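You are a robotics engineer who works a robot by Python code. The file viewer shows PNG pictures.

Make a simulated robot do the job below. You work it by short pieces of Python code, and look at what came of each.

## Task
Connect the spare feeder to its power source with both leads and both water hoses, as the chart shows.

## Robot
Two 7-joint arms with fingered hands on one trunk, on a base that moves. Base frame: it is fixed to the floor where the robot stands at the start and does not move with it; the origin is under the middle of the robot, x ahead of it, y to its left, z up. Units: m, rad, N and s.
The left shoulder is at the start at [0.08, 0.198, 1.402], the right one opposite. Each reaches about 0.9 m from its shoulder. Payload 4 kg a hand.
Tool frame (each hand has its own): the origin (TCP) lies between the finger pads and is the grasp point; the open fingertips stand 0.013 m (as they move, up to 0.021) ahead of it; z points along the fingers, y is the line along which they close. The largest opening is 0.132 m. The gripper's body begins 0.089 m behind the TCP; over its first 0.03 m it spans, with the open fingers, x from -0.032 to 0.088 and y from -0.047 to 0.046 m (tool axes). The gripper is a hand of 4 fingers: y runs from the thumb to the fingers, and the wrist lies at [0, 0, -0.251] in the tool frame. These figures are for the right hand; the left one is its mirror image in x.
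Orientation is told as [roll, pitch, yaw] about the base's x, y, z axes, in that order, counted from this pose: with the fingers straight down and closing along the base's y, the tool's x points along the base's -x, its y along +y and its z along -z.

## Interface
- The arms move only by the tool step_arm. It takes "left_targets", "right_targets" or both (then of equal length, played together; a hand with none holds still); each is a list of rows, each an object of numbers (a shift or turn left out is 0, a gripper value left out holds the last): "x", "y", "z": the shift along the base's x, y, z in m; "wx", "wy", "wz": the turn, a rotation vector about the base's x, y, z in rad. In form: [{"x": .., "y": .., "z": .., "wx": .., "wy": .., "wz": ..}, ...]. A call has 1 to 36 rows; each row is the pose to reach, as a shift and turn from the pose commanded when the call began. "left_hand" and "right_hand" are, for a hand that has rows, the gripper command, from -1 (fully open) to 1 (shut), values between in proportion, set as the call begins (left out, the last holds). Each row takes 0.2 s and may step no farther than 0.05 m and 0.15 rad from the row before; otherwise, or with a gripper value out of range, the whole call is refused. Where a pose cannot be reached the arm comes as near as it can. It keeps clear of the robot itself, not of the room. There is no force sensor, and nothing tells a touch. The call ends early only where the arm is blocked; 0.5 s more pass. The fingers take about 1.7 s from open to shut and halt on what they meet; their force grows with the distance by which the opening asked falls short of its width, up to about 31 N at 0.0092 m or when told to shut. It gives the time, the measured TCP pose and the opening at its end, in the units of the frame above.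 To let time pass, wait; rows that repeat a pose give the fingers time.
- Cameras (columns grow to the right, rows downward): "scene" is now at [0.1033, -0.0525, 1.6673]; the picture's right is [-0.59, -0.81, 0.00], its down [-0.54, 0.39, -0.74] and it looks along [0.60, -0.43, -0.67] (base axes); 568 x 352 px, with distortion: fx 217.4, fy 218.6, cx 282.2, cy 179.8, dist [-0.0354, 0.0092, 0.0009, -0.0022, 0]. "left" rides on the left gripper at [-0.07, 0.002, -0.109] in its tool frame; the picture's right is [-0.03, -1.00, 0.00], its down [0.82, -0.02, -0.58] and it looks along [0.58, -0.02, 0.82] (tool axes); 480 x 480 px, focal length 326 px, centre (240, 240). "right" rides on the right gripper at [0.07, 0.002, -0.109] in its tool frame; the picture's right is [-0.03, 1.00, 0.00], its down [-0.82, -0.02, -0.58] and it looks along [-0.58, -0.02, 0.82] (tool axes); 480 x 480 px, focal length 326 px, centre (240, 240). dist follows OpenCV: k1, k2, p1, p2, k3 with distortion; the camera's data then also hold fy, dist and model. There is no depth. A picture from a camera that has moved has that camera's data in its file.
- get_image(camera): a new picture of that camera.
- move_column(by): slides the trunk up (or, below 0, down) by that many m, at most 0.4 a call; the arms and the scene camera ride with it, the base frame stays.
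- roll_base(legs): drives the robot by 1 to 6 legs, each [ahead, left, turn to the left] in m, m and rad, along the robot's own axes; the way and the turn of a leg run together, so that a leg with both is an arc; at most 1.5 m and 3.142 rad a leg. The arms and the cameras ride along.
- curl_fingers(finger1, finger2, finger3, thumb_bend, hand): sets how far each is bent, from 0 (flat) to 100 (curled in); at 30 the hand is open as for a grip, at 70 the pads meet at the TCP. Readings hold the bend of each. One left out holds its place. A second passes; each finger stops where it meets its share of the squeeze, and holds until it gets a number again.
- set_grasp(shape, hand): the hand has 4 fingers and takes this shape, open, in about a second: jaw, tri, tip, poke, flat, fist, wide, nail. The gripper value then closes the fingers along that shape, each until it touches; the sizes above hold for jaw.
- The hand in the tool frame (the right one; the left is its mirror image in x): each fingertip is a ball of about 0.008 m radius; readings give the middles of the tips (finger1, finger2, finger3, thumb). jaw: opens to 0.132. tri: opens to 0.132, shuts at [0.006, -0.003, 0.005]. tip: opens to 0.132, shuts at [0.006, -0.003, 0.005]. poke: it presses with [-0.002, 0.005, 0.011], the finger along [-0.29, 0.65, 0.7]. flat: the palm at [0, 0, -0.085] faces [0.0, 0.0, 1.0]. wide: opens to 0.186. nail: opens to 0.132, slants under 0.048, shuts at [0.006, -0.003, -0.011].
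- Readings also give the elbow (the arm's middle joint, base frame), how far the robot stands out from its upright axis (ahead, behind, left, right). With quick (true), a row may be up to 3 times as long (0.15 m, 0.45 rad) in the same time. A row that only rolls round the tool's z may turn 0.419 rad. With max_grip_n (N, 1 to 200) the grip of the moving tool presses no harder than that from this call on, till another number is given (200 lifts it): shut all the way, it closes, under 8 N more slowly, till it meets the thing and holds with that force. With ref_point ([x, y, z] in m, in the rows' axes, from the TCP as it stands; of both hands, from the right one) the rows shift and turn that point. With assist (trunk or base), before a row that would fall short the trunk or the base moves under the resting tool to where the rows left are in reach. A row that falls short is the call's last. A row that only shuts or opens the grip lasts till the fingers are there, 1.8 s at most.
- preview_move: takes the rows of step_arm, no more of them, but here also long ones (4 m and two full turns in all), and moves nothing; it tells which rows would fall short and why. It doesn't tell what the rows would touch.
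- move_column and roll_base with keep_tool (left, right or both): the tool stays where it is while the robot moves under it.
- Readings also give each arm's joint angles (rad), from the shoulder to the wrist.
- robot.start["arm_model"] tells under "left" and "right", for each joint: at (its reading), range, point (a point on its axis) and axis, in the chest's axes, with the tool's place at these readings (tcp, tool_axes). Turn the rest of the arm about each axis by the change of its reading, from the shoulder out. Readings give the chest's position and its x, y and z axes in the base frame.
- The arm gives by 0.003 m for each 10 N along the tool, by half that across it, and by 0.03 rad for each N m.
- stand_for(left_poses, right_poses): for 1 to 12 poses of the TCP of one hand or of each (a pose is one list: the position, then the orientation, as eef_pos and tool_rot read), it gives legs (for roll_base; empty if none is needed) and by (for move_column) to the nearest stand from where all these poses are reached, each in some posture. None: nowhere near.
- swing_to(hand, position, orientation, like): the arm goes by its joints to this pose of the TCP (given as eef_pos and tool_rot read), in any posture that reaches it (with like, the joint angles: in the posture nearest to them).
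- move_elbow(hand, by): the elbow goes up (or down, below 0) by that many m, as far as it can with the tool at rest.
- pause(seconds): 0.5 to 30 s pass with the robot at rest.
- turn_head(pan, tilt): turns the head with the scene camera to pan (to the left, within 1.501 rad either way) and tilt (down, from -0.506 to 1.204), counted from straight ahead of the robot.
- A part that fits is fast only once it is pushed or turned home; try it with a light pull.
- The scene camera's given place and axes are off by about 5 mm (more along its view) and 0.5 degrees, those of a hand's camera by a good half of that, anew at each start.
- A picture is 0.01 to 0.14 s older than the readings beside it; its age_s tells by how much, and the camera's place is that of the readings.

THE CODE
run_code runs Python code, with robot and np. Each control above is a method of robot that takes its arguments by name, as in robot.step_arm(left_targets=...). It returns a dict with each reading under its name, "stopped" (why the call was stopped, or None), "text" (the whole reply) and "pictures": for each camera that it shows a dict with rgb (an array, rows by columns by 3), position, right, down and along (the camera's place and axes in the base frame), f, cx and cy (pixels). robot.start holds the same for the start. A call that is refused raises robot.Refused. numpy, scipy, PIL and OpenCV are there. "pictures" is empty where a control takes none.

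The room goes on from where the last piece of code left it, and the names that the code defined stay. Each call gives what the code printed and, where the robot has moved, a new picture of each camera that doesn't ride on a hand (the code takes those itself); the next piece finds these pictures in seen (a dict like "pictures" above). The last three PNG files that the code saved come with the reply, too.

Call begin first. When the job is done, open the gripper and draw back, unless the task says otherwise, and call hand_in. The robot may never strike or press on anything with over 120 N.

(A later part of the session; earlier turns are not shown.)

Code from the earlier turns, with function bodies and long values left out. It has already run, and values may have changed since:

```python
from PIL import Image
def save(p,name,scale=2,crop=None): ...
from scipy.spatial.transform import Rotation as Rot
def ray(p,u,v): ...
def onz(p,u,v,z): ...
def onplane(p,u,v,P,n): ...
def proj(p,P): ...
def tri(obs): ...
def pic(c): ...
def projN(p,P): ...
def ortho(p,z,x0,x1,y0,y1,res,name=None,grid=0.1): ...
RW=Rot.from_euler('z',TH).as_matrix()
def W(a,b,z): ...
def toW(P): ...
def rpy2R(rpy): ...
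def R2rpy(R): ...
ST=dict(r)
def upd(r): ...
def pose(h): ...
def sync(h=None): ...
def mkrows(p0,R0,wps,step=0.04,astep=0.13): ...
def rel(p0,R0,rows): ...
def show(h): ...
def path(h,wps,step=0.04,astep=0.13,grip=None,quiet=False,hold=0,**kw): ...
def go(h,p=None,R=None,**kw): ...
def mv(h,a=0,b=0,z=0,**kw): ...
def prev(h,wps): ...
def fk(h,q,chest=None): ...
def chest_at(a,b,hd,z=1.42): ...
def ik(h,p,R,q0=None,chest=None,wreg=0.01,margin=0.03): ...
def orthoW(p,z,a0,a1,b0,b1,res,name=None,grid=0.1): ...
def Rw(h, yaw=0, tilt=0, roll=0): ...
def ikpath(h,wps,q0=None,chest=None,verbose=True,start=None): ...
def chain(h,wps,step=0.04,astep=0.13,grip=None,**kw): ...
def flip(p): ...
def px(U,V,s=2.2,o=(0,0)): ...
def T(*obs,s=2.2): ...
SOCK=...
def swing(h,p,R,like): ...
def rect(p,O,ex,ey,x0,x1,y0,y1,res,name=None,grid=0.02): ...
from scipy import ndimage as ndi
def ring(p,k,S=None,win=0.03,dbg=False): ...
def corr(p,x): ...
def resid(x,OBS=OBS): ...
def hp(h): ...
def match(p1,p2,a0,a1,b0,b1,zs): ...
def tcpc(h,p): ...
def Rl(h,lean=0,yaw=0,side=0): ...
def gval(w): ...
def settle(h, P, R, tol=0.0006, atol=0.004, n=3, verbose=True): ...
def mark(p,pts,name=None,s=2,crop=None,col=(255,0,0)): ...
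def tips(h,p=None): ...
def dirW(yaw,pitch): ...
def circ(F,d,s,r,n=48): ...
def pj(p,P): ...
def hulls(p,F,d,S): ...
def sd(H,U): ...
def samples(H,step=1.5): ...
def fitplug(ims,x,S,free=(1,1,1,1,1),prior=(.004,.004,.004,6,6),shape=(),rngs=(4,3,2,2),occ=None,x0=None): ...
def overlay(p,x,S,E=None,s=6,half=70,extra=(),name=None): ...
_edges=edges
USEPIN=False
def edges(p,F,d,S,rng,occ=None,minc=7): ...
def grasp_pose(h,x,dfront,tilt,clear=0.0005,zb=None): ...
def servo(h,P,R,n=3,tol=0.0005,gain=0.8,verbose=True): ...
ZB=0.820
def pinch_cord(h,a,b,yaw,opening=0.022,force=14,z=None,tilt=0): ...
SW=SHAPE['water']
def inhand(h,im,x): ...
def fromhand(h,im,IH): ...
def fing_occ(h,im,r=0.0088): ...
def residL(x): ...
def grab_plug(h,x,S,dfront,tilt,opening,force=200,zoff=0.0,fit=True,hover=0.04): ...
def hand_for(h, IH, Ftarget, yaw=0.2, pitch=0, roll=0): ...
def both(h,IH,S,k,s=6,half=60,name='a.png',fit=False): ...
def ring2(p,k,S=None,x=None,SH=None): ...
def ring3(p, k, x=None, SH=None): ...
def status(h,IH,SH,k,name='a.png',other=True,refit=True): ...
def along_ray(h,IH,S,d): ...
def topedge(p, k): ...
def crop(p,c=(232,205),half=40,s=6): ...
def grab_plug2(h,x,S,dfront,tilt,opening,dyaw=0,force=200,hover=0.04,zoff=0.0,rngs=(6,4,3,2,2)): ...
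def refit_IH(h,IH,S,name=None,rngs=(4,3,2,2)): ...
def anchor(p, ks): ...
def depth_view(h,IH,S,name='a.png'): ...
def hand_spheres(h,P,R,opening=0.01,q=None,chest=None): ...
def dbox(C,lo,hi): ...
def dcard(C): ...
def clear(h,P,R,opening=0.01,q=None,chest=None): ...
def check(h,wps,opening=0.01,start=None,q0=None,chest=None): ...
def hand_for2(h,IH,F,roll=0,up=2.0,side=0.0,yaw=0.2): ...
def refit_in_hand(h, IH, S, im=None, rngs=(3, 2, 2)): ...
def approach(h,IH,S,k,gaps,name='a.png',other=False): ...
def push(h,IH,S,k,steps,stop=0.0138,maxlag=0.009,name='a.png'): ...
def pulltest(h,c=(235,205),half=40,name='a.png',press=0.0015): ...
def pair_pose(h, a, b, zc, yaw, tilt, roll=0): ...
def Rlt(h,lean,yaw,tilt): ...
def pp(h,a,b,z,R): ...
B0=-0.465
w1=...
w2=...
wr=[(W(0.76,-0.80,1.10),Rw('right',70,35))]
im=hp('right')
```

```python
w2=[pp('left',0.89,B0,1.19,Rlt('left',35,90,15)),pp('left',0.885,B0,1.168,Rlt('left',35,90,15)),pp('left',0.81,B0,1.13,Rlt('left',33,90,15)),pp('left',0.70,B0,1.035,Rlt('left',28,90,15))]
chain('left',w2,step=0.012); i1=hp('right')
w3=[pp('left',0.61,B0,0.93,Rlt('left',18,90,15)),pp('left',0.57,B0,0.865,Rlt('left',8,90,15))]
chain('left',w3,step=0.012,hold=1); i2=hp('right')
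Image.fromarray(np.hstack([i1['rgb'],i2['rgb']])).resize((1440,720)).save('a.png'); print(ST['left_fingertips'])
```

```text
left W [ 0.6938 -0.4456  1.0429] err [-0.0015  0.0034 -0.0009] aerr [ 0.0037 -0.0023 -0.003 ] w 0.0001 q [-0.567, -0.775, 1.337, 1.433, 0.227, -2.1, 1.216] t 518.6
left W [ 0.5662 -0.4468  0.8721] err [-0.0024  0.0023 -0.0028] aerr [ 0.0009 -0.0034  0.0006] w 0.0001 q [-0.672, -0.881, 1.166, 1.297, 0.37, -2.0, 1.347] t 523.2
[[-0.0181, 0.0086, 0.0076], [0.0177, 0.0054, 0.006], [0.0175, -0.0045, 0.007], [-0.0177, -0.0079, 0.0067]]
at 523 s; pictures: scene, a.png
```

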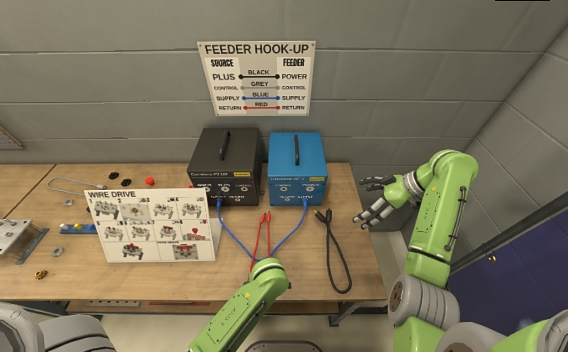

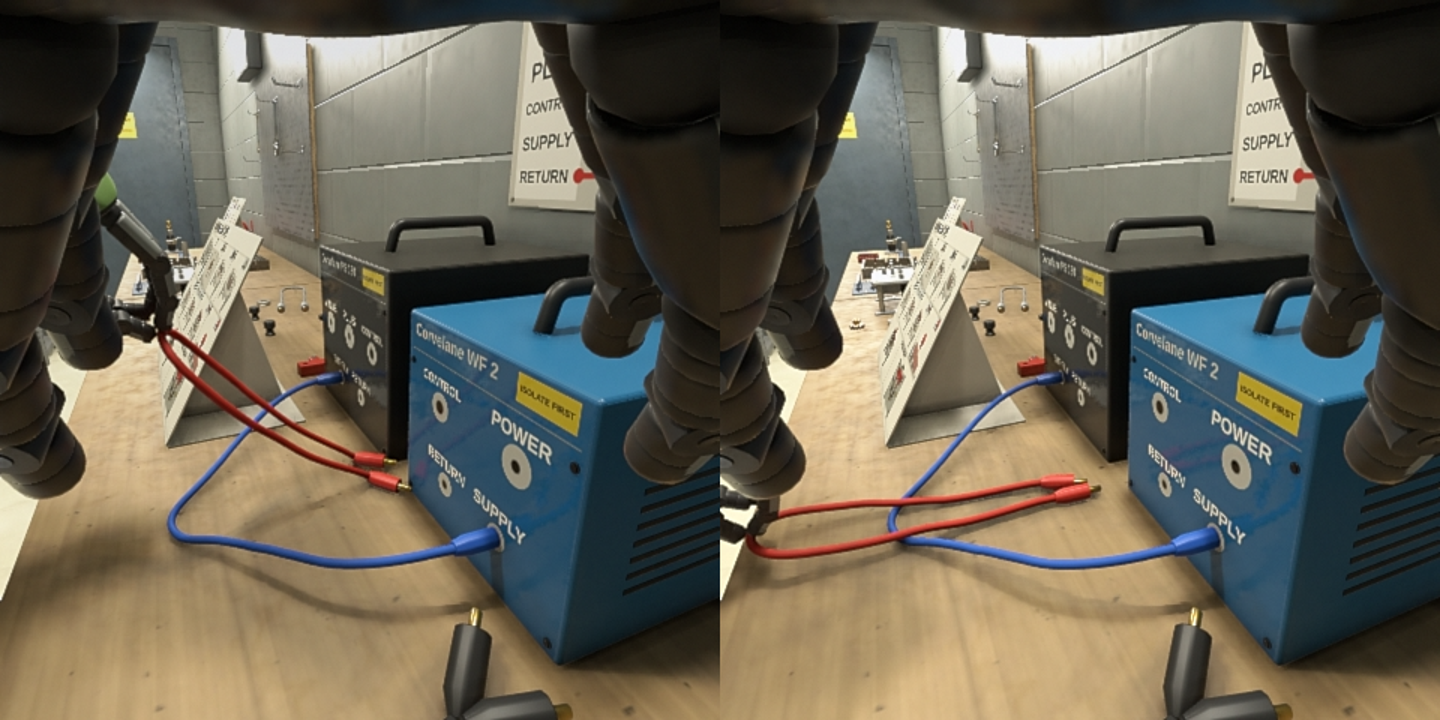

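```python
chain('left',[pp('left',0.562,B0,0.836,Rlt('left',5,90,15))],step=0.008)
go('left',grip=gval(0.035),hold=4,quiet=True)
wl=[pp('left',0.57,B0,0.92,Rlt('left',15,90,15)),(W(0.68,-0.47,1.05),Rlt('left',35,30,10)),(W(0.74,-0.42,1.22),Rw('left',-10,55))]
if check('left',wl,0.035): chain('left',wl,step=0.03)
r=upd(robot.roll_base(legs=[[0.0,0.17,0.004]])); sync(); print(toW(ST['chest position']),ST['robot x, y, heading'])
r=upd(robot.move_column(by=-0.05)); sync(); print(toW(ST['chest position'])); show('left'); show('right')
wr=[(W(0.78,-0.56,1.0),Rw('right',20,15)),(W(0.79,-0.48,0.93),Rw('right',0,2))]
if check('right',wr,0.132): chain('right',wr,grip=gval(0.09),hold=2)
im=hp('right'); save(im,'a.png',2); orthoW(im,ZB+0.006,0.74,0.94,-0.58,-0.38,0.00025,'b.png',grid=0.02);
```

```text
left W [ 0.5603 -0.4464  0.8436] err [-0.0008  0.0027 -0.0023] aerr [ 0.0043 -0.0025  0.0018] w 0.0001 q [-0.66, -0.827, 1.115, 1.222, 0.375, -1.96, 1.323] t 524.6
0 [-0.75 -1.01  1.26  1.45  0.33 -2.08  1.45] ik 0.0000 {'bench': (0.026, 'finger')}
1 [-0.67 -0.96  1.16  1.75 -0.03 -1.66  0.1 ] ik 0.0000 {}
2 [-0.16 -0.92  1.38  1.91  0.53 -1.7  -1.06] ik 0.0000 {}
left W [ 0.7415 -0.4175  1.2186] err [ 0.0015  0.0025 -0.0014] aerr [-0.0021  0.0013 -0.0053] w 0.034 q [-0.136, -0.888, 1.368, 1.937, 0.572, -1.754, -1.052] t 530.8
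[ 0.2515 -0.374   1.3983] [0.109, -0.4374, -0.346]
[ 0.2521 -0.3764  1.3506]
left W [ 0.7418 -0.2431  1.1692] err [0. 0. 0.] aerr [0. 0. 0.] w 0.034 q [-0.138, -0.89, 1.358, 1.941, 0.564, -1.742, -1.054] t 534.1
right W [ 0.7619 -0.6215  1.0506] err [0. 0. 0.] aerr [0. 0. 0.] w 0.1301 q [0.447, -0.169, 1.288, 0.946, 1.864, -2.728, -1.751] t 534.1
0 [ 0.02 -0.27  1.19  1.2   1.   -2.38 -1.01] ik 0.0000 {}
1 [-0.2  -0.02  1.05  0.84  0.84 -2.31 -0.52] ik 0.0000 {}
right W [ 0.791  -0.4817  0.932 ] err [ 0.001  -0.0017  0.002 ] aerr [-0.004   0.0049  0.0029] w 0.0898 q [-0.202, -0.045, 1.133, 0.764, 0.827, -2.295, -0.538] t 538.1
at 538 s; pictures: scene, a.png, b.png
```

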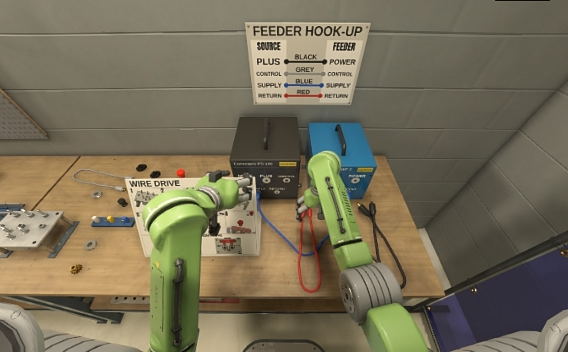

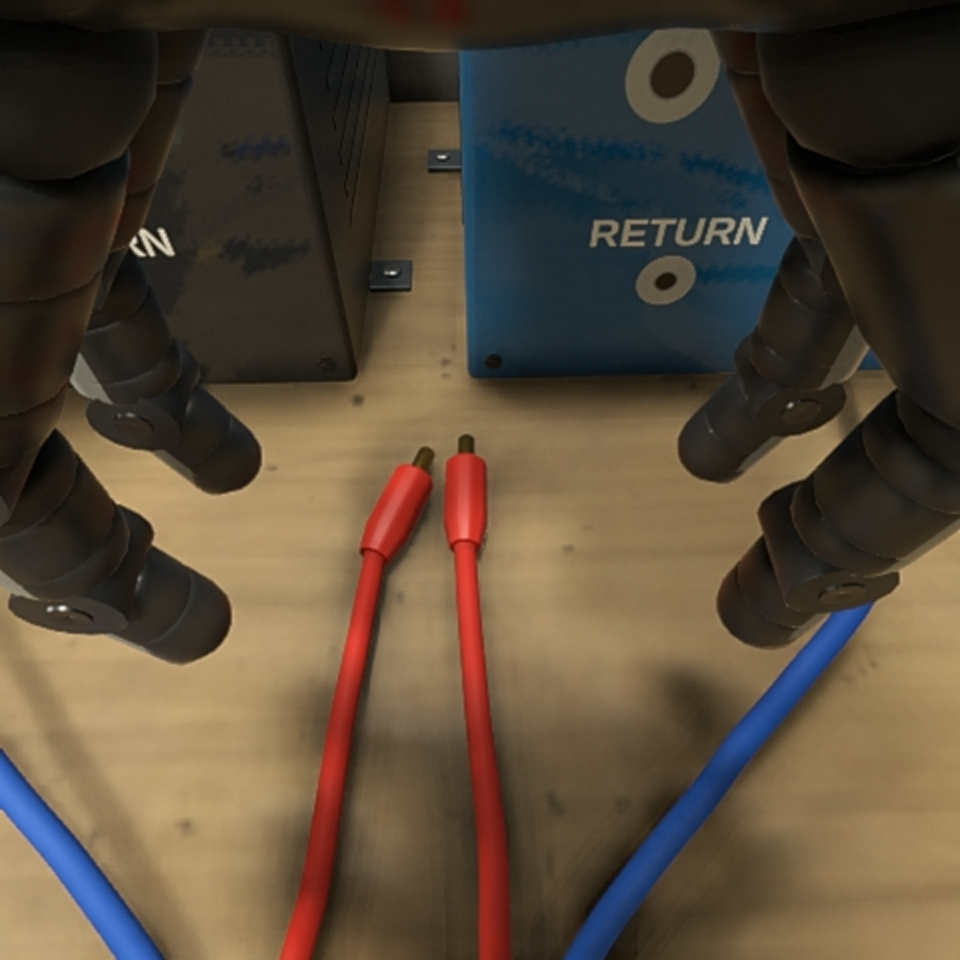

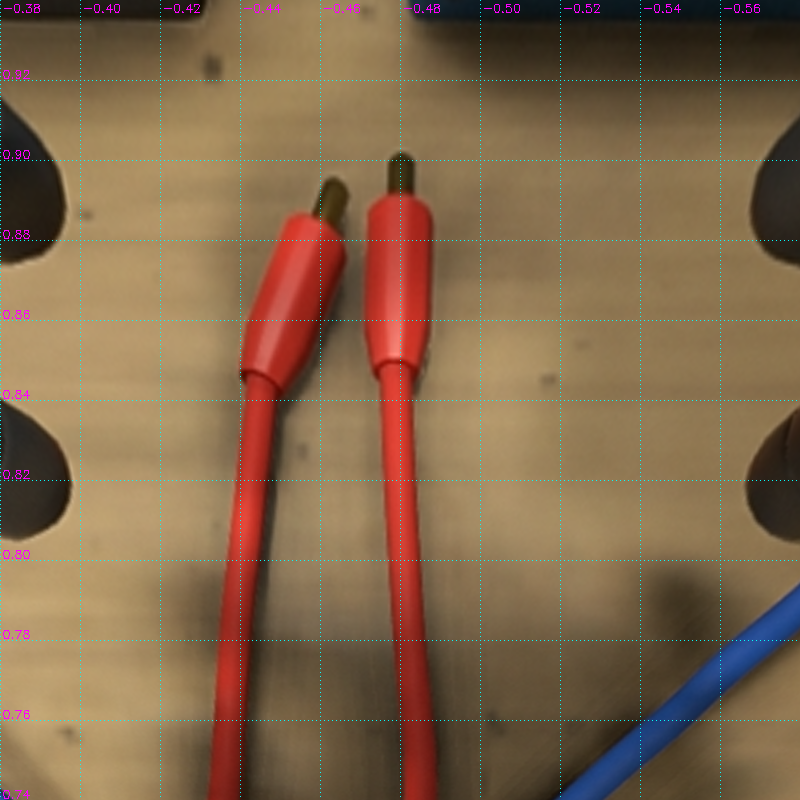

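```python
def relay(h,a,b,yaw,z0=0.885,hose_yaw=None):
    dv=np.array([np.cos(np.radians(yaw)),np.sin(np.radians(yaw)),0]); c0=np.array([a,b,z0])+dv*0.058
    R=Rw(h,yaw if hose_yaw is None else hose_yaw,0)
    chain(h,[(W(*c0),R)],step=0.012,astep=0.08,hold=4,quiet=True)
    wp=[c0+[0,0,-0.006]-dv*0.012,c0+[0,0,-0.016]-dv*0.030,c0+[0,0,-0.032]-dv*0.047,c0+[0,0,-0.048]-dv*0.058]
    chain(h,[(W(*p),R) for p in wp],step=0.006,hold=2)
i1=pinch_cord('right',0.805,-0.441,-5,opening=0.02); i2=hp('right')
mv('right',z=0.05,step=0.012,quiet=True)
relay('right',0.772,-0.405,10); i3=hp('right')
go('right',grip=gval(0.034),hold=3,quiet=True)
mv('right',z=0.05,step=0.015,quiet=True)
chain('right',[(W(0.80,-0.45,0.91),Rw('right',0,2))],grip=gval(0.08),hold=2)
im=hp('right'); orthoW(im,ZB+0.008,0.76,0.93,-0.54,-0.36,0.0002,'b.png',grid=0.01); Image.fromarray(np.hstack([i2['rgb'],i3['rgb'],im['rgb']])).save('a.png')
```

```text
right W [ 0.8097 -0.4405  0.8345] err [0.0047 0.0005 0.0025] aerr [-0.0022 -0.0018  0.0003] w 0.0201 q [-0.271, 0.19, 0.773, 0.627, 0.625, -1.934, -0.586] t 541.9
[[0.0178, 0.0122, 0.0073], [-0.0177, 0.0134, 0.0076], [-0.0181, -0.0106, 0.0071], [0.0188, -0.0091, 0.0072]]
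right W [ 0.775  -0.404   0.8356] err [ 0.003   0.001  -0.0014] aerr [-0.0025  0.0026 -0.0005] w 0.0 q [-0.363, 0.072, 0.852, 0.698, 0.653, -1.986, -0.728] t 550.6
right W [ 0.8017 -0.4507  0.9086] err [ 0.0017 -0.0007 -0.0014] aerr [-0.      0.0019  0.001 ] w 0.0786 q [-0.258, 0.04, 1.035, 0.716, 0.761, -2.189, -0.546] t 554.9
at 555 s; pictures: scene, b.png, a.png
```

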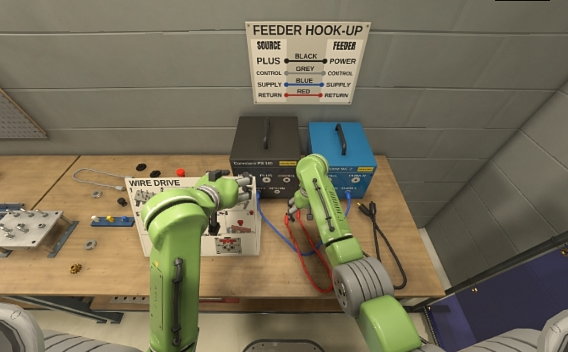

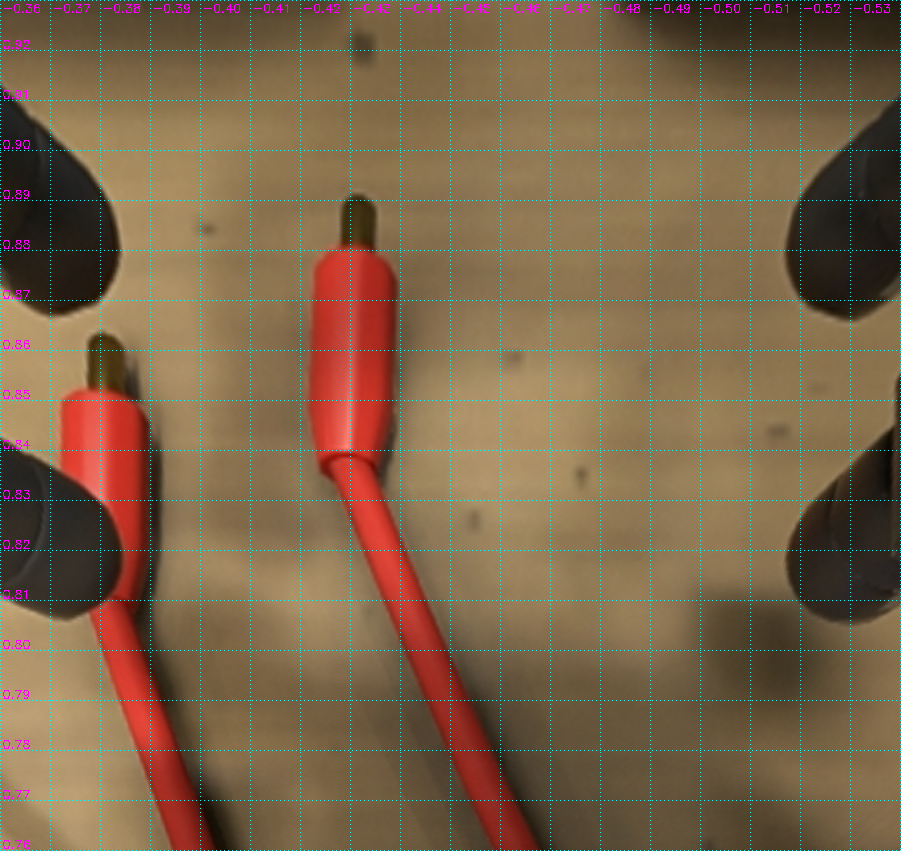

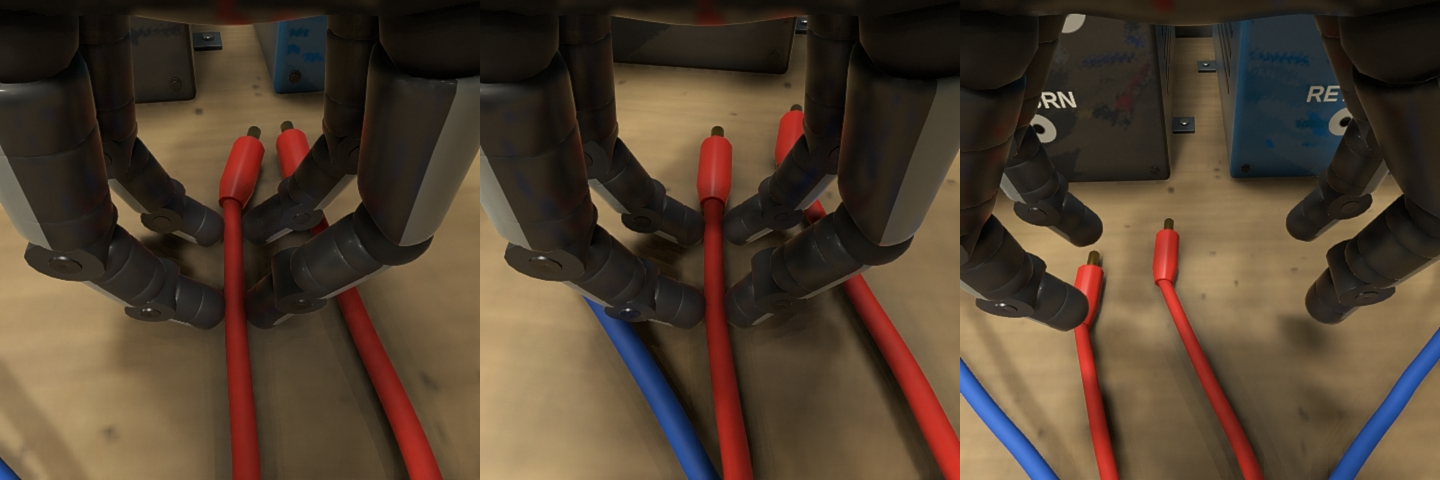

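```python
IH=grab_plug2('right',[0.874,-0.431,ZB+0.008,-2,0],SW,0.018,1.5,0.026,dyaw=-1)
```

```text
[ 0.8741 -0.4301  0.828  -2.9402  0.    ] 0.09895796198745188
[ 0.8381 -0.428   0.834 ]
err [-0.2469 -1.4287  1.1815]
right W [ 0.8395 -0.4282  0.8341] err [0.0016 0.0009 0.0011] aerr [-0.0016  0.0063  0.0087] w 0.0259 q [-0.279, 0.36, 0.651, 0.539, 0.581, -1.854, -0.642] t 559.1
[ 0.8409 -0.4293  0.8352]
[ 0.8756 -0.4305  0.828  -2.161   0.    ] 0.2562907073255474
right W [ 0.8409 -0.4293  0.8359] err [ 0.0031 -0.0002  0.0029] aerr [-0.0026  0.0064  0.0107] w 0.0061 q [-0.279, 0.363, 0.651, 0.538, 0.579, -1.857, -0.642] t 560.6
[[0.0183, 0.0101, 0.0057], [-0.0179, 0.0155, 0.0047], [-0.0174, -0.0145, 0.0046], [0.019, -0.0123, 0.0078]] [69.0, 66.0, 66.0, 69.0]
[ 0.8753 -0.4315  0.828  -7.3951  0.    ] 0.748801679684945
IH (array([-0.0332,  0.0001,  0.0074]), array([-0.9975, -0.0685,  0.018 ]))
[[0.0179, 0.0092, 0.0049], [-0.0176, 0.0123, 0.0046], [-0.018, -0.013, 0.004], [0.0194, -0.012, 0.0061]]
at 563 s; pictures: scene, a.png, b.png
```

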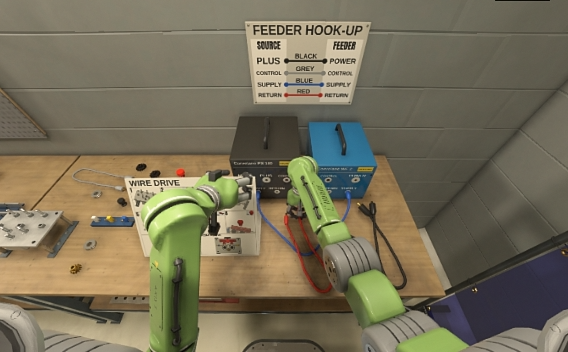

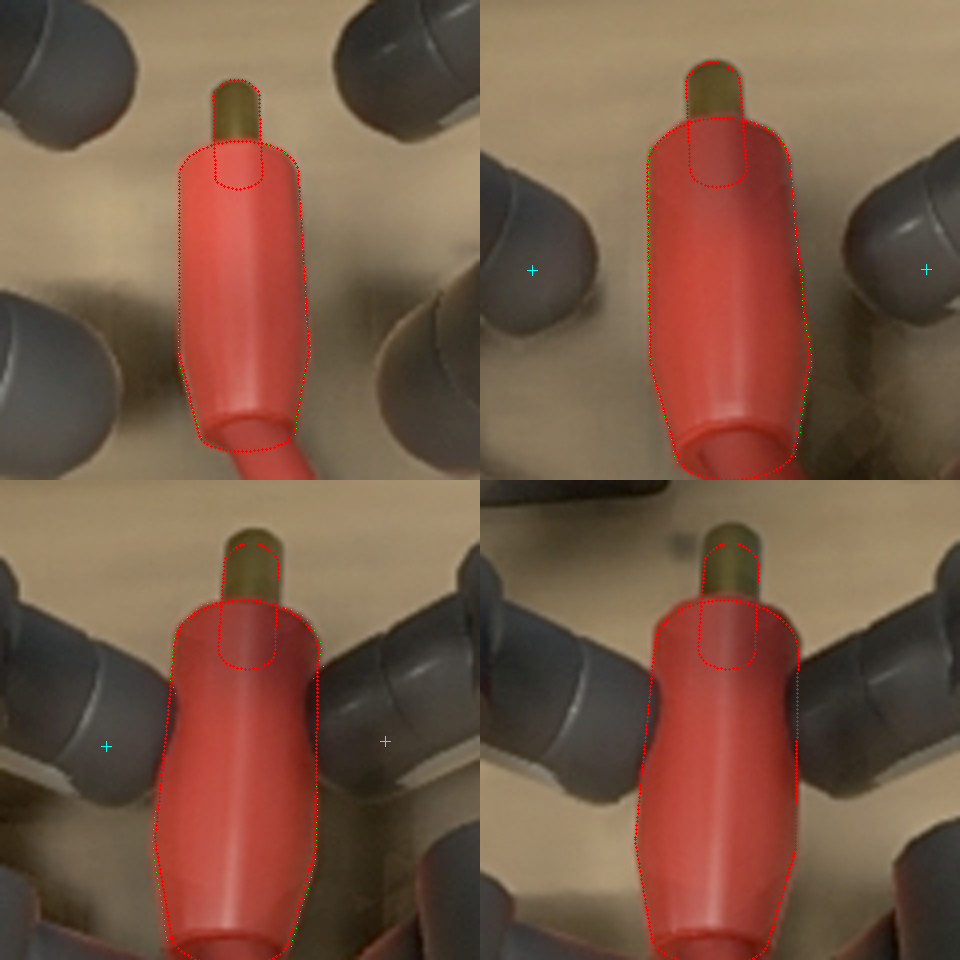

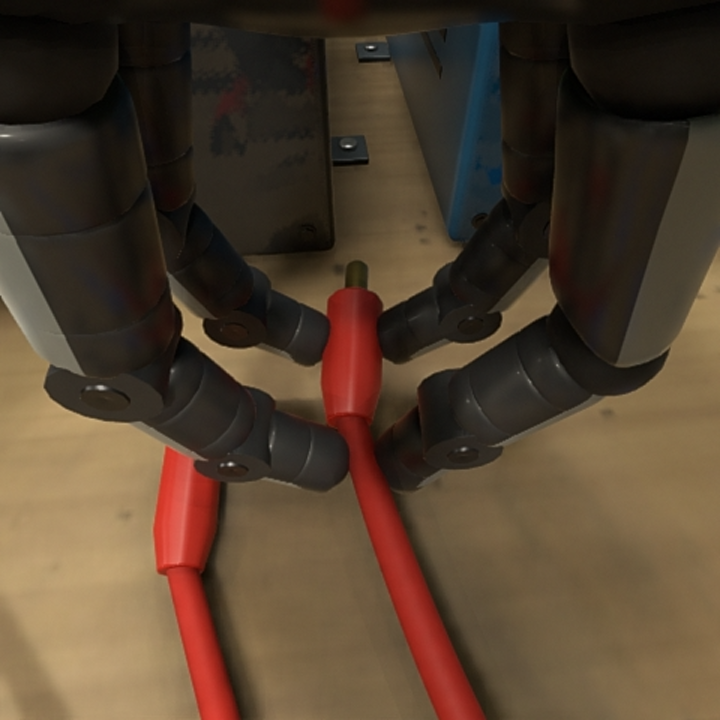

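```python
FREE=['sRet','sPlus','sCtl','fCtl','fPow','fRet']
chain('right',[(W(0.83,-0.48,0.90),Rw('right',10,2)),(W(0.82,-0.53,0.915),Rw('right',38,2))],step=0.012,hold=2)
wl=[(W(0.70,-0.33,1.12),Rw('left',-45,45)),(W(0.70,-0.39,0.97),Rw('left',-58,40))]
if check('left',wl,0.132): chain('left',wl,step=0.03,hold=2,grip=-1)
def stereo_fit(h,IH,S,name='a.png',shift=0.002):
    im=anchor(hp(h),FREE); L=anchor(hp('left' if h=='right' else 'right'),FREE); xh=fromhand(h,im,IH)
    return im,L,xh
im,L,xh=depth_view('right',IH,SW); save(L,'b.png',1.5); print(xh)
```

```text
right W [ 0.8227 -0.5307  0.9157] err [ 0.0027 -0.0007  0.0007] aerr [ 0.0006  0.0041 -0.0001] w 0.0067 q [-0.077, 0.105, 0.951, 0.764, 0.829, -2.25, -1.346] t 565.2
0 [-0.12 -0.87  1.47  1.71  1.12 -2.01 -1.38] ik 0.0000 {}
1 [-0.26 -0.68  1.13  1.52  0.98 -1.72 -1.73] ik 0.0000 {'card': (0.028, 'finger')}
left W [ 0.6991 -0.387   0.9713] err [-0.0009  0.003   0.0013] aerr [ 0.001   0.0043 -0.0029] w 0.1307 q [-0.253, -0.689, 1.134, 1.546, 1.004, -1.756, -1.716] t 568.9
 anchor ['sRet'] [0.  0.5 0.9]
 anchor ['fCtl', 'fRet'] [-0.3 -1.1  0.4]
[ 0.8489 -0.51    0.9085 34.0523  0.6131]
at 569 s; pictures: scene, a.png, b.png
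```

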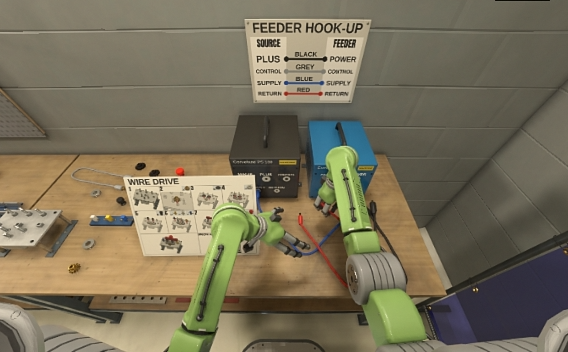

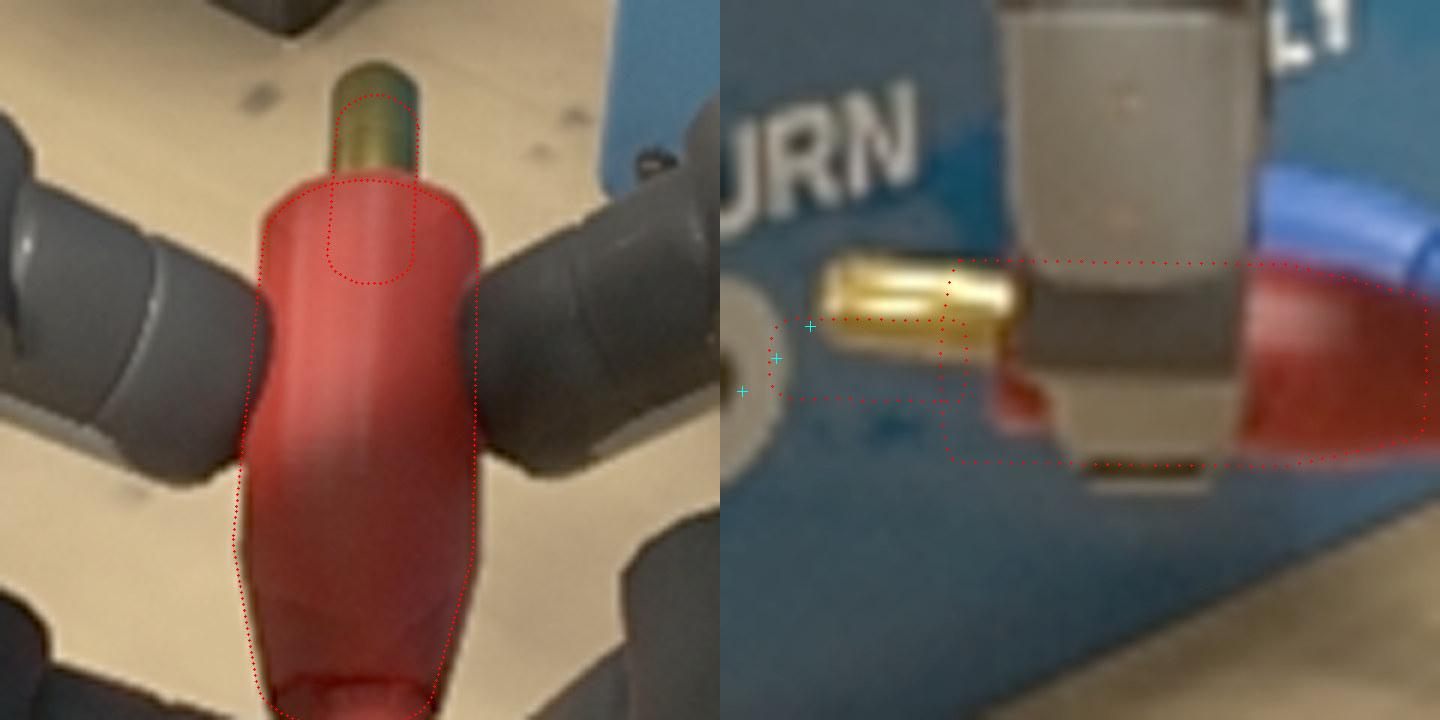

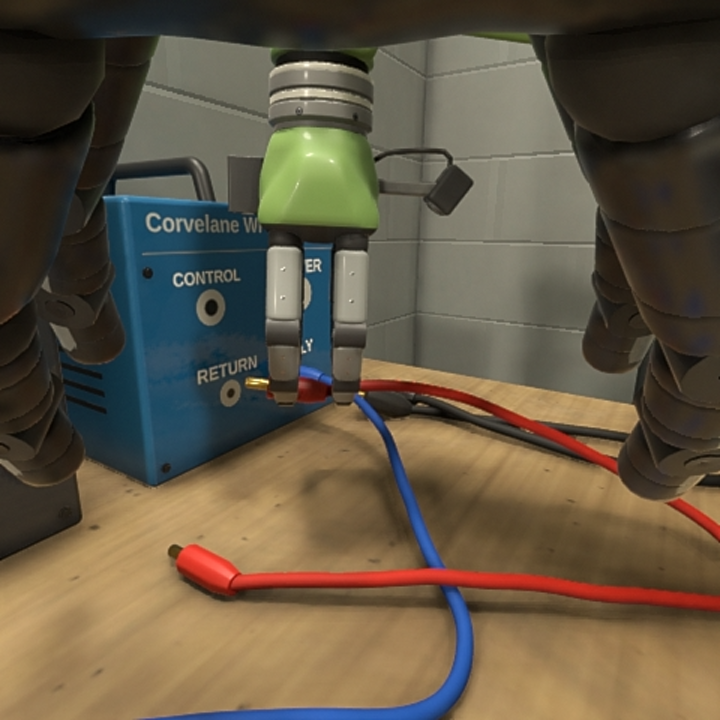

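```python
chain('left',[(W(0.67,-0.36,1.02),Rw('left',-55,42))])
chain('right',[(W(0.835,-0.50,0.86),Rw('right',14,-1)),(W(0.835,-0.50,0.8345),Rw('right',14,-1))],step=0.01,hold=1)
go('right',grip=gval(0.036),hold=4,quiet=True)
mv('right',z=0.04,a=-0.01,step=0.015,hold=1)
im=hp('right'); orthoW(im,ZB+0.009,0.77,0.91,-0.57,-0.43,0.0002,'b.png',grid=0.01); save(hp('left'),'a.png',1.5)
```

```text
left W [ 0.671  -0.354   1.0216] err [0.001  0.006  0.0016] aerr [-0.0021  0.0049 -0.0043] w 0.1307 q [-0.155, -0.871, 1.241, 1.728, 1.107, -1.878, -1.644] t 569.9
right W [ 0.8353 -0.5018  0.8359] err [ 0.0003 -0.0018  0.0014] aerr [-0.0001  0.0047  0.0056] w 0.0066 q [-0.143, 0.295, 0.707, 0.586, 0.642, -1.963, -1.035] t 572.3
right W [ 0.8268 -0.5001  0.8753] err [ 0.0018 -0.0001  0.0008] aerr [-0.0006  0.0025  0.0057] w 0.0361 q [-0.147, 0.197, 0.873, 0.621, 0.723, -2.115, -0.951] t 575.1
at 575 s; pictures: scene, b.png, a.png
```

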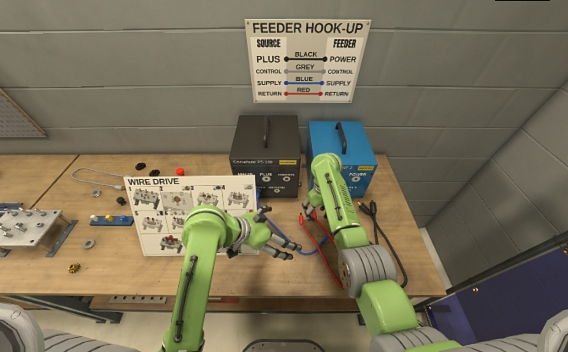

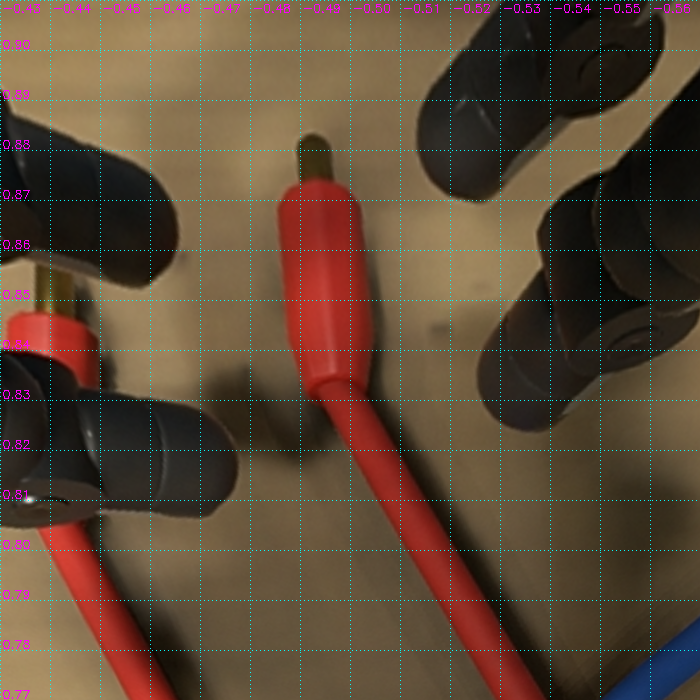

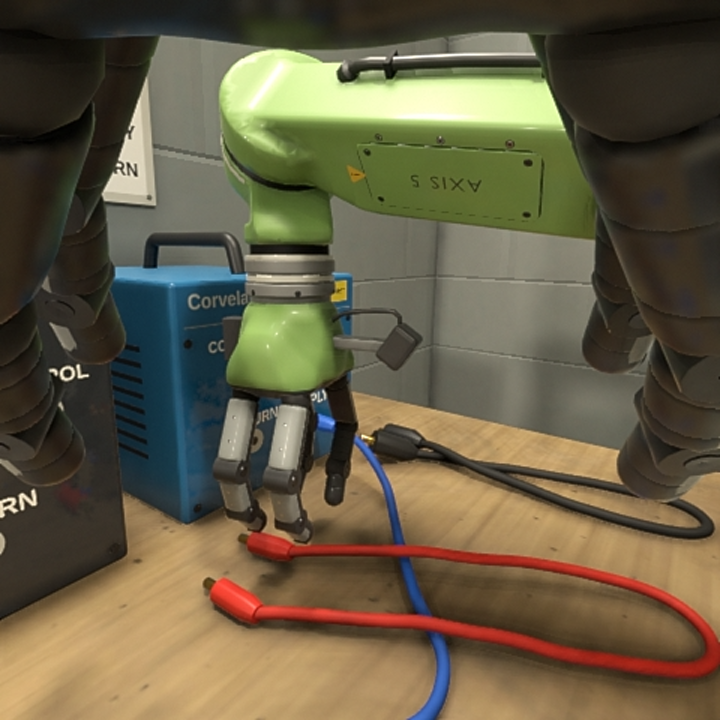

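```python
IH=grab_plug2('right',[0.867,-0.4937,ZB+0.009,5,0],SW,0.021,4.5,0.030,dyaw=-2)
chain('right',[(W(0.82,-0.53,0.915),Rw('right',38,4))],step=0.012,hold=2)
chain('left',[(W(0.70,-0.39,0.97),Rw('left',-58,40))],step=0.03,hold=2)
im,L,xh=depth_view('right',IH,SW,name='c.png'); print(xh)
```

```text
[ 0.867  -0.4936  0.829   5.8637  0.    ] 0.19299262684475593
[ 0.8277 -0.4969  0.8349]
err [-1.8927  0.0834 -0.0876]
right W [ 0.8282 -0.4962  0.8362] err [0.002  0.0007 0.0023] aerr [-0.0014  0.0065  0.0035] w 0.0289 q [-0.155, 0.131, 0.817, 0.686, 0.602, -1.897, -0.878] t 578.6
[ 0.8303 -0.4961  0.8357]
[ 0.8699 -0.4927  0.829   6.6005  0.    ] 0.25887595019083776
right W [ 0.8298 -0.4978  0.8371] err [ 0.0036 -0.0009  0.0032] aerr [-0.0063  0.0041  0.0061] w 0.0029 q [-0.157, 0.133, 0.819, 0.684, 0.599, -1.901, -0.878] t 580.6
[[0.0182, 0.0106, 0.0059], [-0.0185, 0.0183, 0.0063], [-0.0182, -0.0149, 0.0045], [0.0184, -0.0089, 0.0072]] [68.0, 64.0, 66.0, 70.0]
[ 0.8673 -0.4984  0.829  -9.0281  0.    ] 0.453073161895162
IH (array([-0.037 , -0.0026,  0.0112]), array([-0.9716, -0.2258,  0.0705]))
[[0.0182, 0.0065, 0.0037], [-0.0184, 0.0139, 0.0037], [-0.0177, -0.0115, 0.0039], [0.0193, -0.002, 0.004]]
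right W [ 0.8215 -0.5303  0.9148] err [ 0.0015 -0.0003 -0.0002] aerr [ 0.0006  0.0041 -0.002 ] w 0.0014 q [-0.068, 0.059, 1.005, 0.77, 0.833, -2.225, -1.365] t 584.6
left W [ 0.6992 -0.3886  0.9713] err [-0.0008  0.0014  0.0013] aerr [ 0.0015  0.0054 -0.0095] w 0.1307 q [-0.25, -0.686, 1.14, 1.539, 1.014, -1.766, -1.716] t 585.8
 anchor ['sRet'] [0.1 0.2 0.5]
 anchor ['fCtl', 'fRet'] [ 0.3  0.2 -1.1]
[ 0.8537 -0.5082  0.9055 24.8621 -0.4211]
at 586 s; pictures: scene, a.png, b.png, c.png
```

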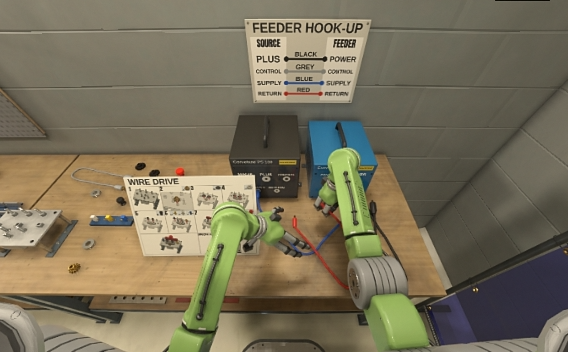

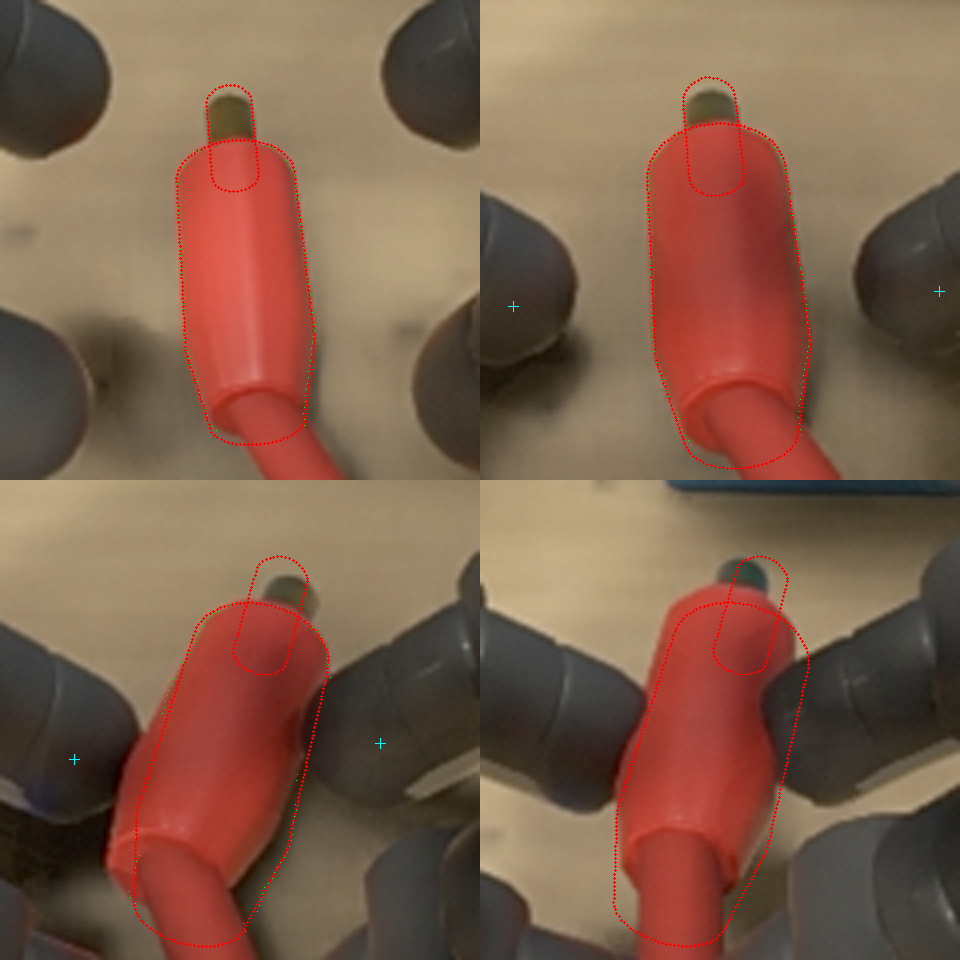

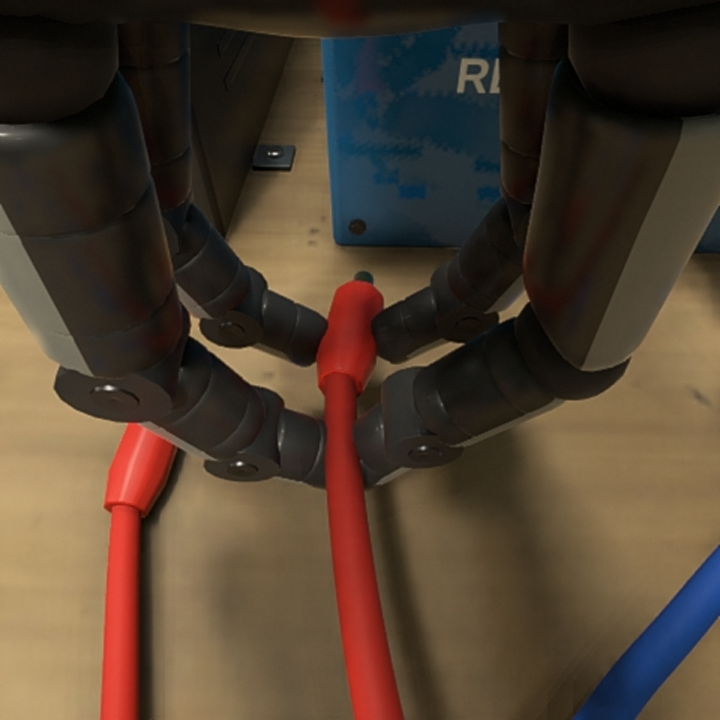

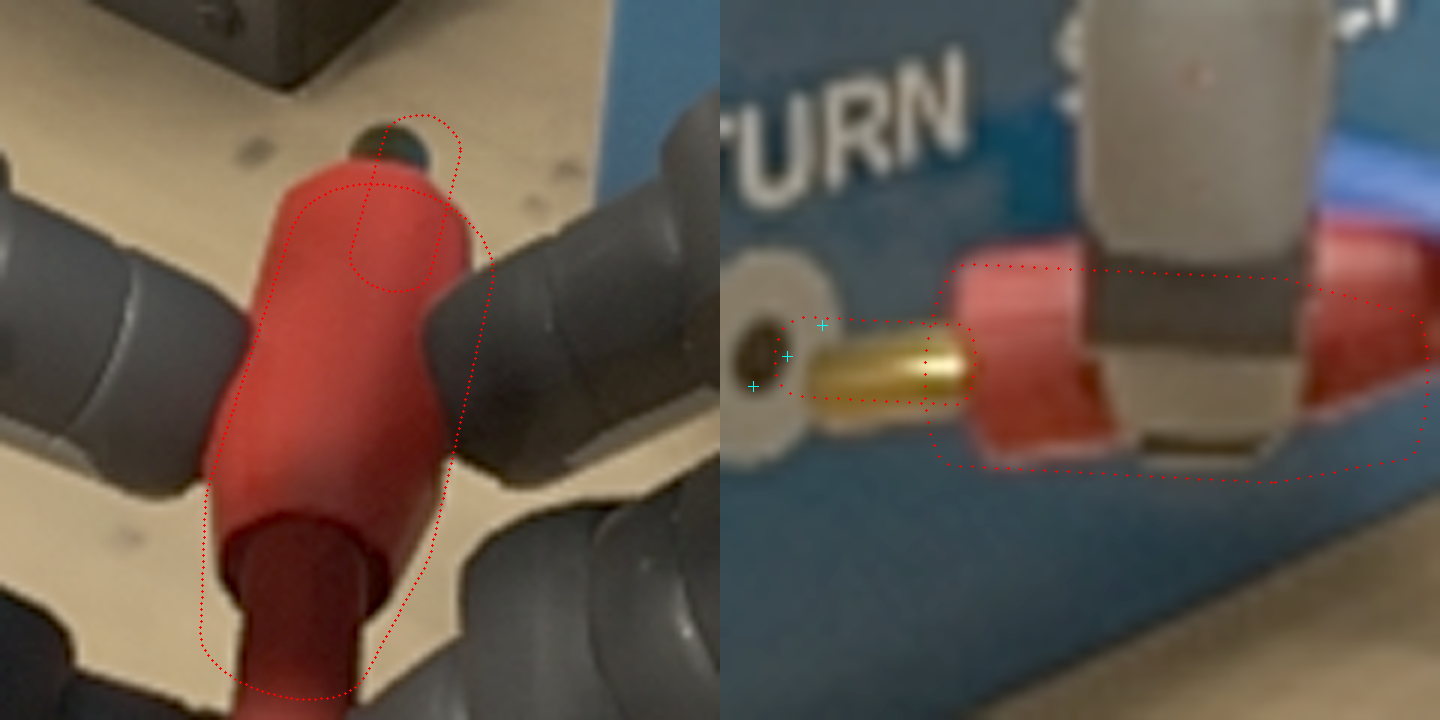

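```python
COL=None
def edges(p,F,d,S,rng,occ=None,minc=7):
    o=_edges(p,F,d,S,rng,occ,minc)
    if not (USEPIN or p.get('pin')): o[1]=np.zeros((0,2))
    if COL is not None and len(o[0]):
        Hb=hulls(p,F,d,S)[0]; N=Hb.equations[(o[0]@Hb.equations[:,:2].T+Hb.equations[:,2]).argmax(1),:2]
        def col(U): return np.stack([ndi.map_coordinates(p['lin'][...,k],[U[:,1],U[:,0]],order=1) for k in range(3)],-1)
        o[0]=o[0][COL(col(o[0]-1.8*N))&~COL(col(o[0]+1.8*N))]
    return o
isred=lambda c:(c[:,0]>1.7*c[:,1])&(c[:,0]>1.7*c[:,2])
COL=isred
def crop_pt(p,x,S,U,V,half,s):
    F,d=W(*x[:3]),dirW(*x[3:]); c=pj(p,np.array([F-d*S['L1']*0.4]))[0]; o=np.clip(np.round(c-half).astype(int),0,480-2*half)
    return ((U+.5)/s-.5+o[0],(V+.5)/s-.5+o[1])
tip,e1=tri([(im,*crop_pt(im,xh,SW,391,150,60,6)),(L,*crop_pt(L,xh,SW,812-720,390,30,12))])
fr,e2=tri([(im,*crop_pt(im,xh,SW,372,228,60,6)),(L,*crop_pt(L,xh,SW,980-720,362,30,12))])
print(toW(tip),e1,toW(fr),e2)
x0=np.r_[toW(fr),27,-10]
im['pin']=True; L['pin']=False
xs,_,e,E=fitplug([im,L],x0,SW,rngs=(4,3,2,2),occ=[fing_occ('right',im,0.0095),None]); print(xs,e, toW(W(*xs[:3])+dirW(*xs[3:])*0.015))
Image.fromarray(np.hstack([overlay(im,xs,SW,E[0],half=60,s=6),overlay(L,xs,SW,E[1],half=30,s=12)])).save('a.png'); print(inhand('right',im,xs))
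```

```text
[ 0.8642 -0.5006  0.9043] [0.0011, 0.0011] [ 0.8522 -0.5073  0.9076] [0.0017, 0.0017]
[  0.8532  -0.5067   0.9062  29.5399 -10.1289] 0.19437033573200324 [ 0.866  -0.4994  0.9036]
(array([-0.0375, -0.0011,  0.0106]), array([-0.9604, -0.1436,  0.2387]))
at 586 s; pictures: a.png
```

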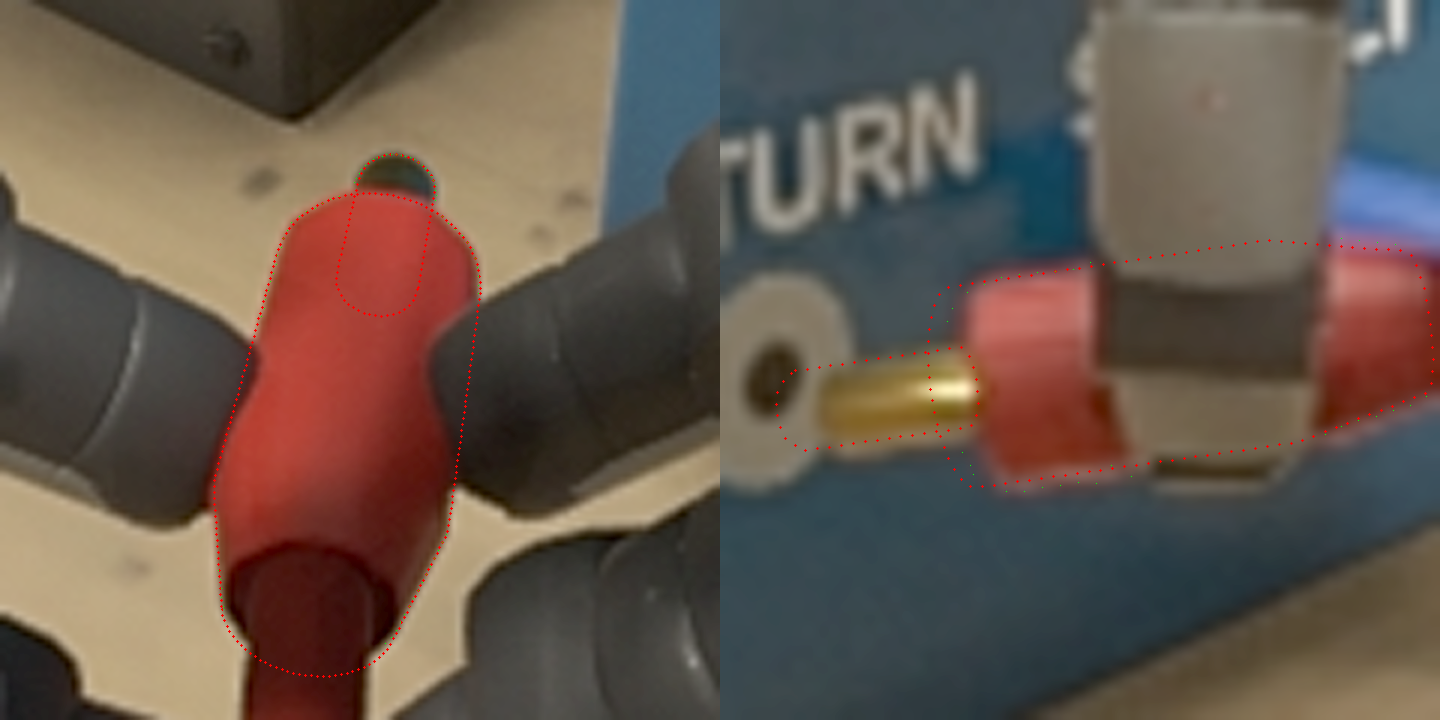

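```python
IH=along_ray('right',inhand('right',im,xs),SW,0.0012)
k='fRet'; Sk=SOCK[k]
wps=[hand_for('right',IH,Sk-[0.04,0,-0.005],pitch=0),hand_for('right',IH,Sk-[0.03,0,0],pitch=0),hand_for('right',IH,Sk,pitch=0)]
check('right',wps)
wl=[(W(0.76,-0.42,0.96),Rw('left',-65,28))]
if check('left',wl,0.132): chain('left',wl,step=0.02)
chain('right',wps[:2],step=0.01,astep=0.06,hold=3)
def refit5(h,IH,S,im=None,name=None):
    # in-hand refit with pitch free but the depth along the ray held
    im=hp(h) if im is None else im; im['pin']=True
    x=fromhand(h,im,IH); x2,_,e,E=fitplug([im],x,S,prior=(.0007,.004,.0007,6,4),rngs=(3,2,2),occ=[fing_occ(h,im,0.0095)])
    print(' refit5',np.round((x2-x)[:3]*1000,1),np.round((x2-x)[3:],1),'res',round(e,2)); return inhand(h,im,x2)
off=status('right',IH,SW,k,name='a.png',other=True); save(LAST,'b.png',1.5); save(LASTL,'c.png',1.5)
```

```text
0 [-0.01  0.04  0.89  0.84  0.61 -1.85 -1.13] ik 0.0000 {'fdr': (0.047, 'finger'), 'bench': (0.044, 'finger')}
1 [-0.01  0.09  0.85  0.81  0.59 -1.82 -1.14] ik 0.0000 {'fdr': (0.037, 'finger'), 'bench': (0.039, 'finger')}
2 [-0.    0.25  0.75  0.71  0.56 -1.76 -1.17] ik 0.0000 {'fdr': (0.007, 'finger'), 'bench': (0.039, 'finger')}
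0 [-0.34 -0.25  1.12  1.11  0.99 -1.97 -1.64] ik 0.0000 {'card': (0.036, 'finger')}
left W [ 0.7593 -0.4168  0.9595] err [-0.0007  0.0032 -0.0005] aerr [ 0.0022  0.0088 -0.0079] w 0.1307 q [-0.335, -0.274, 1.147, 1.101, 1.0, -1.986, -1.639] t 587.2
right W [ 0.8712 -0.5646  0.8769] err [0.0023 0.0002 0.0001] aerr [-0.0041  0.0015  0.0031] w 0.0014 q [-0.01, 0.096, 0.853, 0.799, 0.585, -1.82, -1.141] t 590.5
 refit dx mm [0.6 0.3 0. ] dyaw 0.1 res 0.22 ring (array([-0. ,  0.6,  0.4]), 11.58, 76) camshift [ 1.3 -0.5 -1.1]
 TIP-HOLE mm [-10.9  -0.3  -1.6] yaw,pitch [ 0.3 -0.1] tips [  6.5  12.5 -11.5  -1.4] cmd-meas [-4.1  0.5  1.6]
 other ring (array([-0. , -0.5,  0.2]), 11.63, 82)
at 591 s; pictures: scene, a.png, b.png, c.png
```

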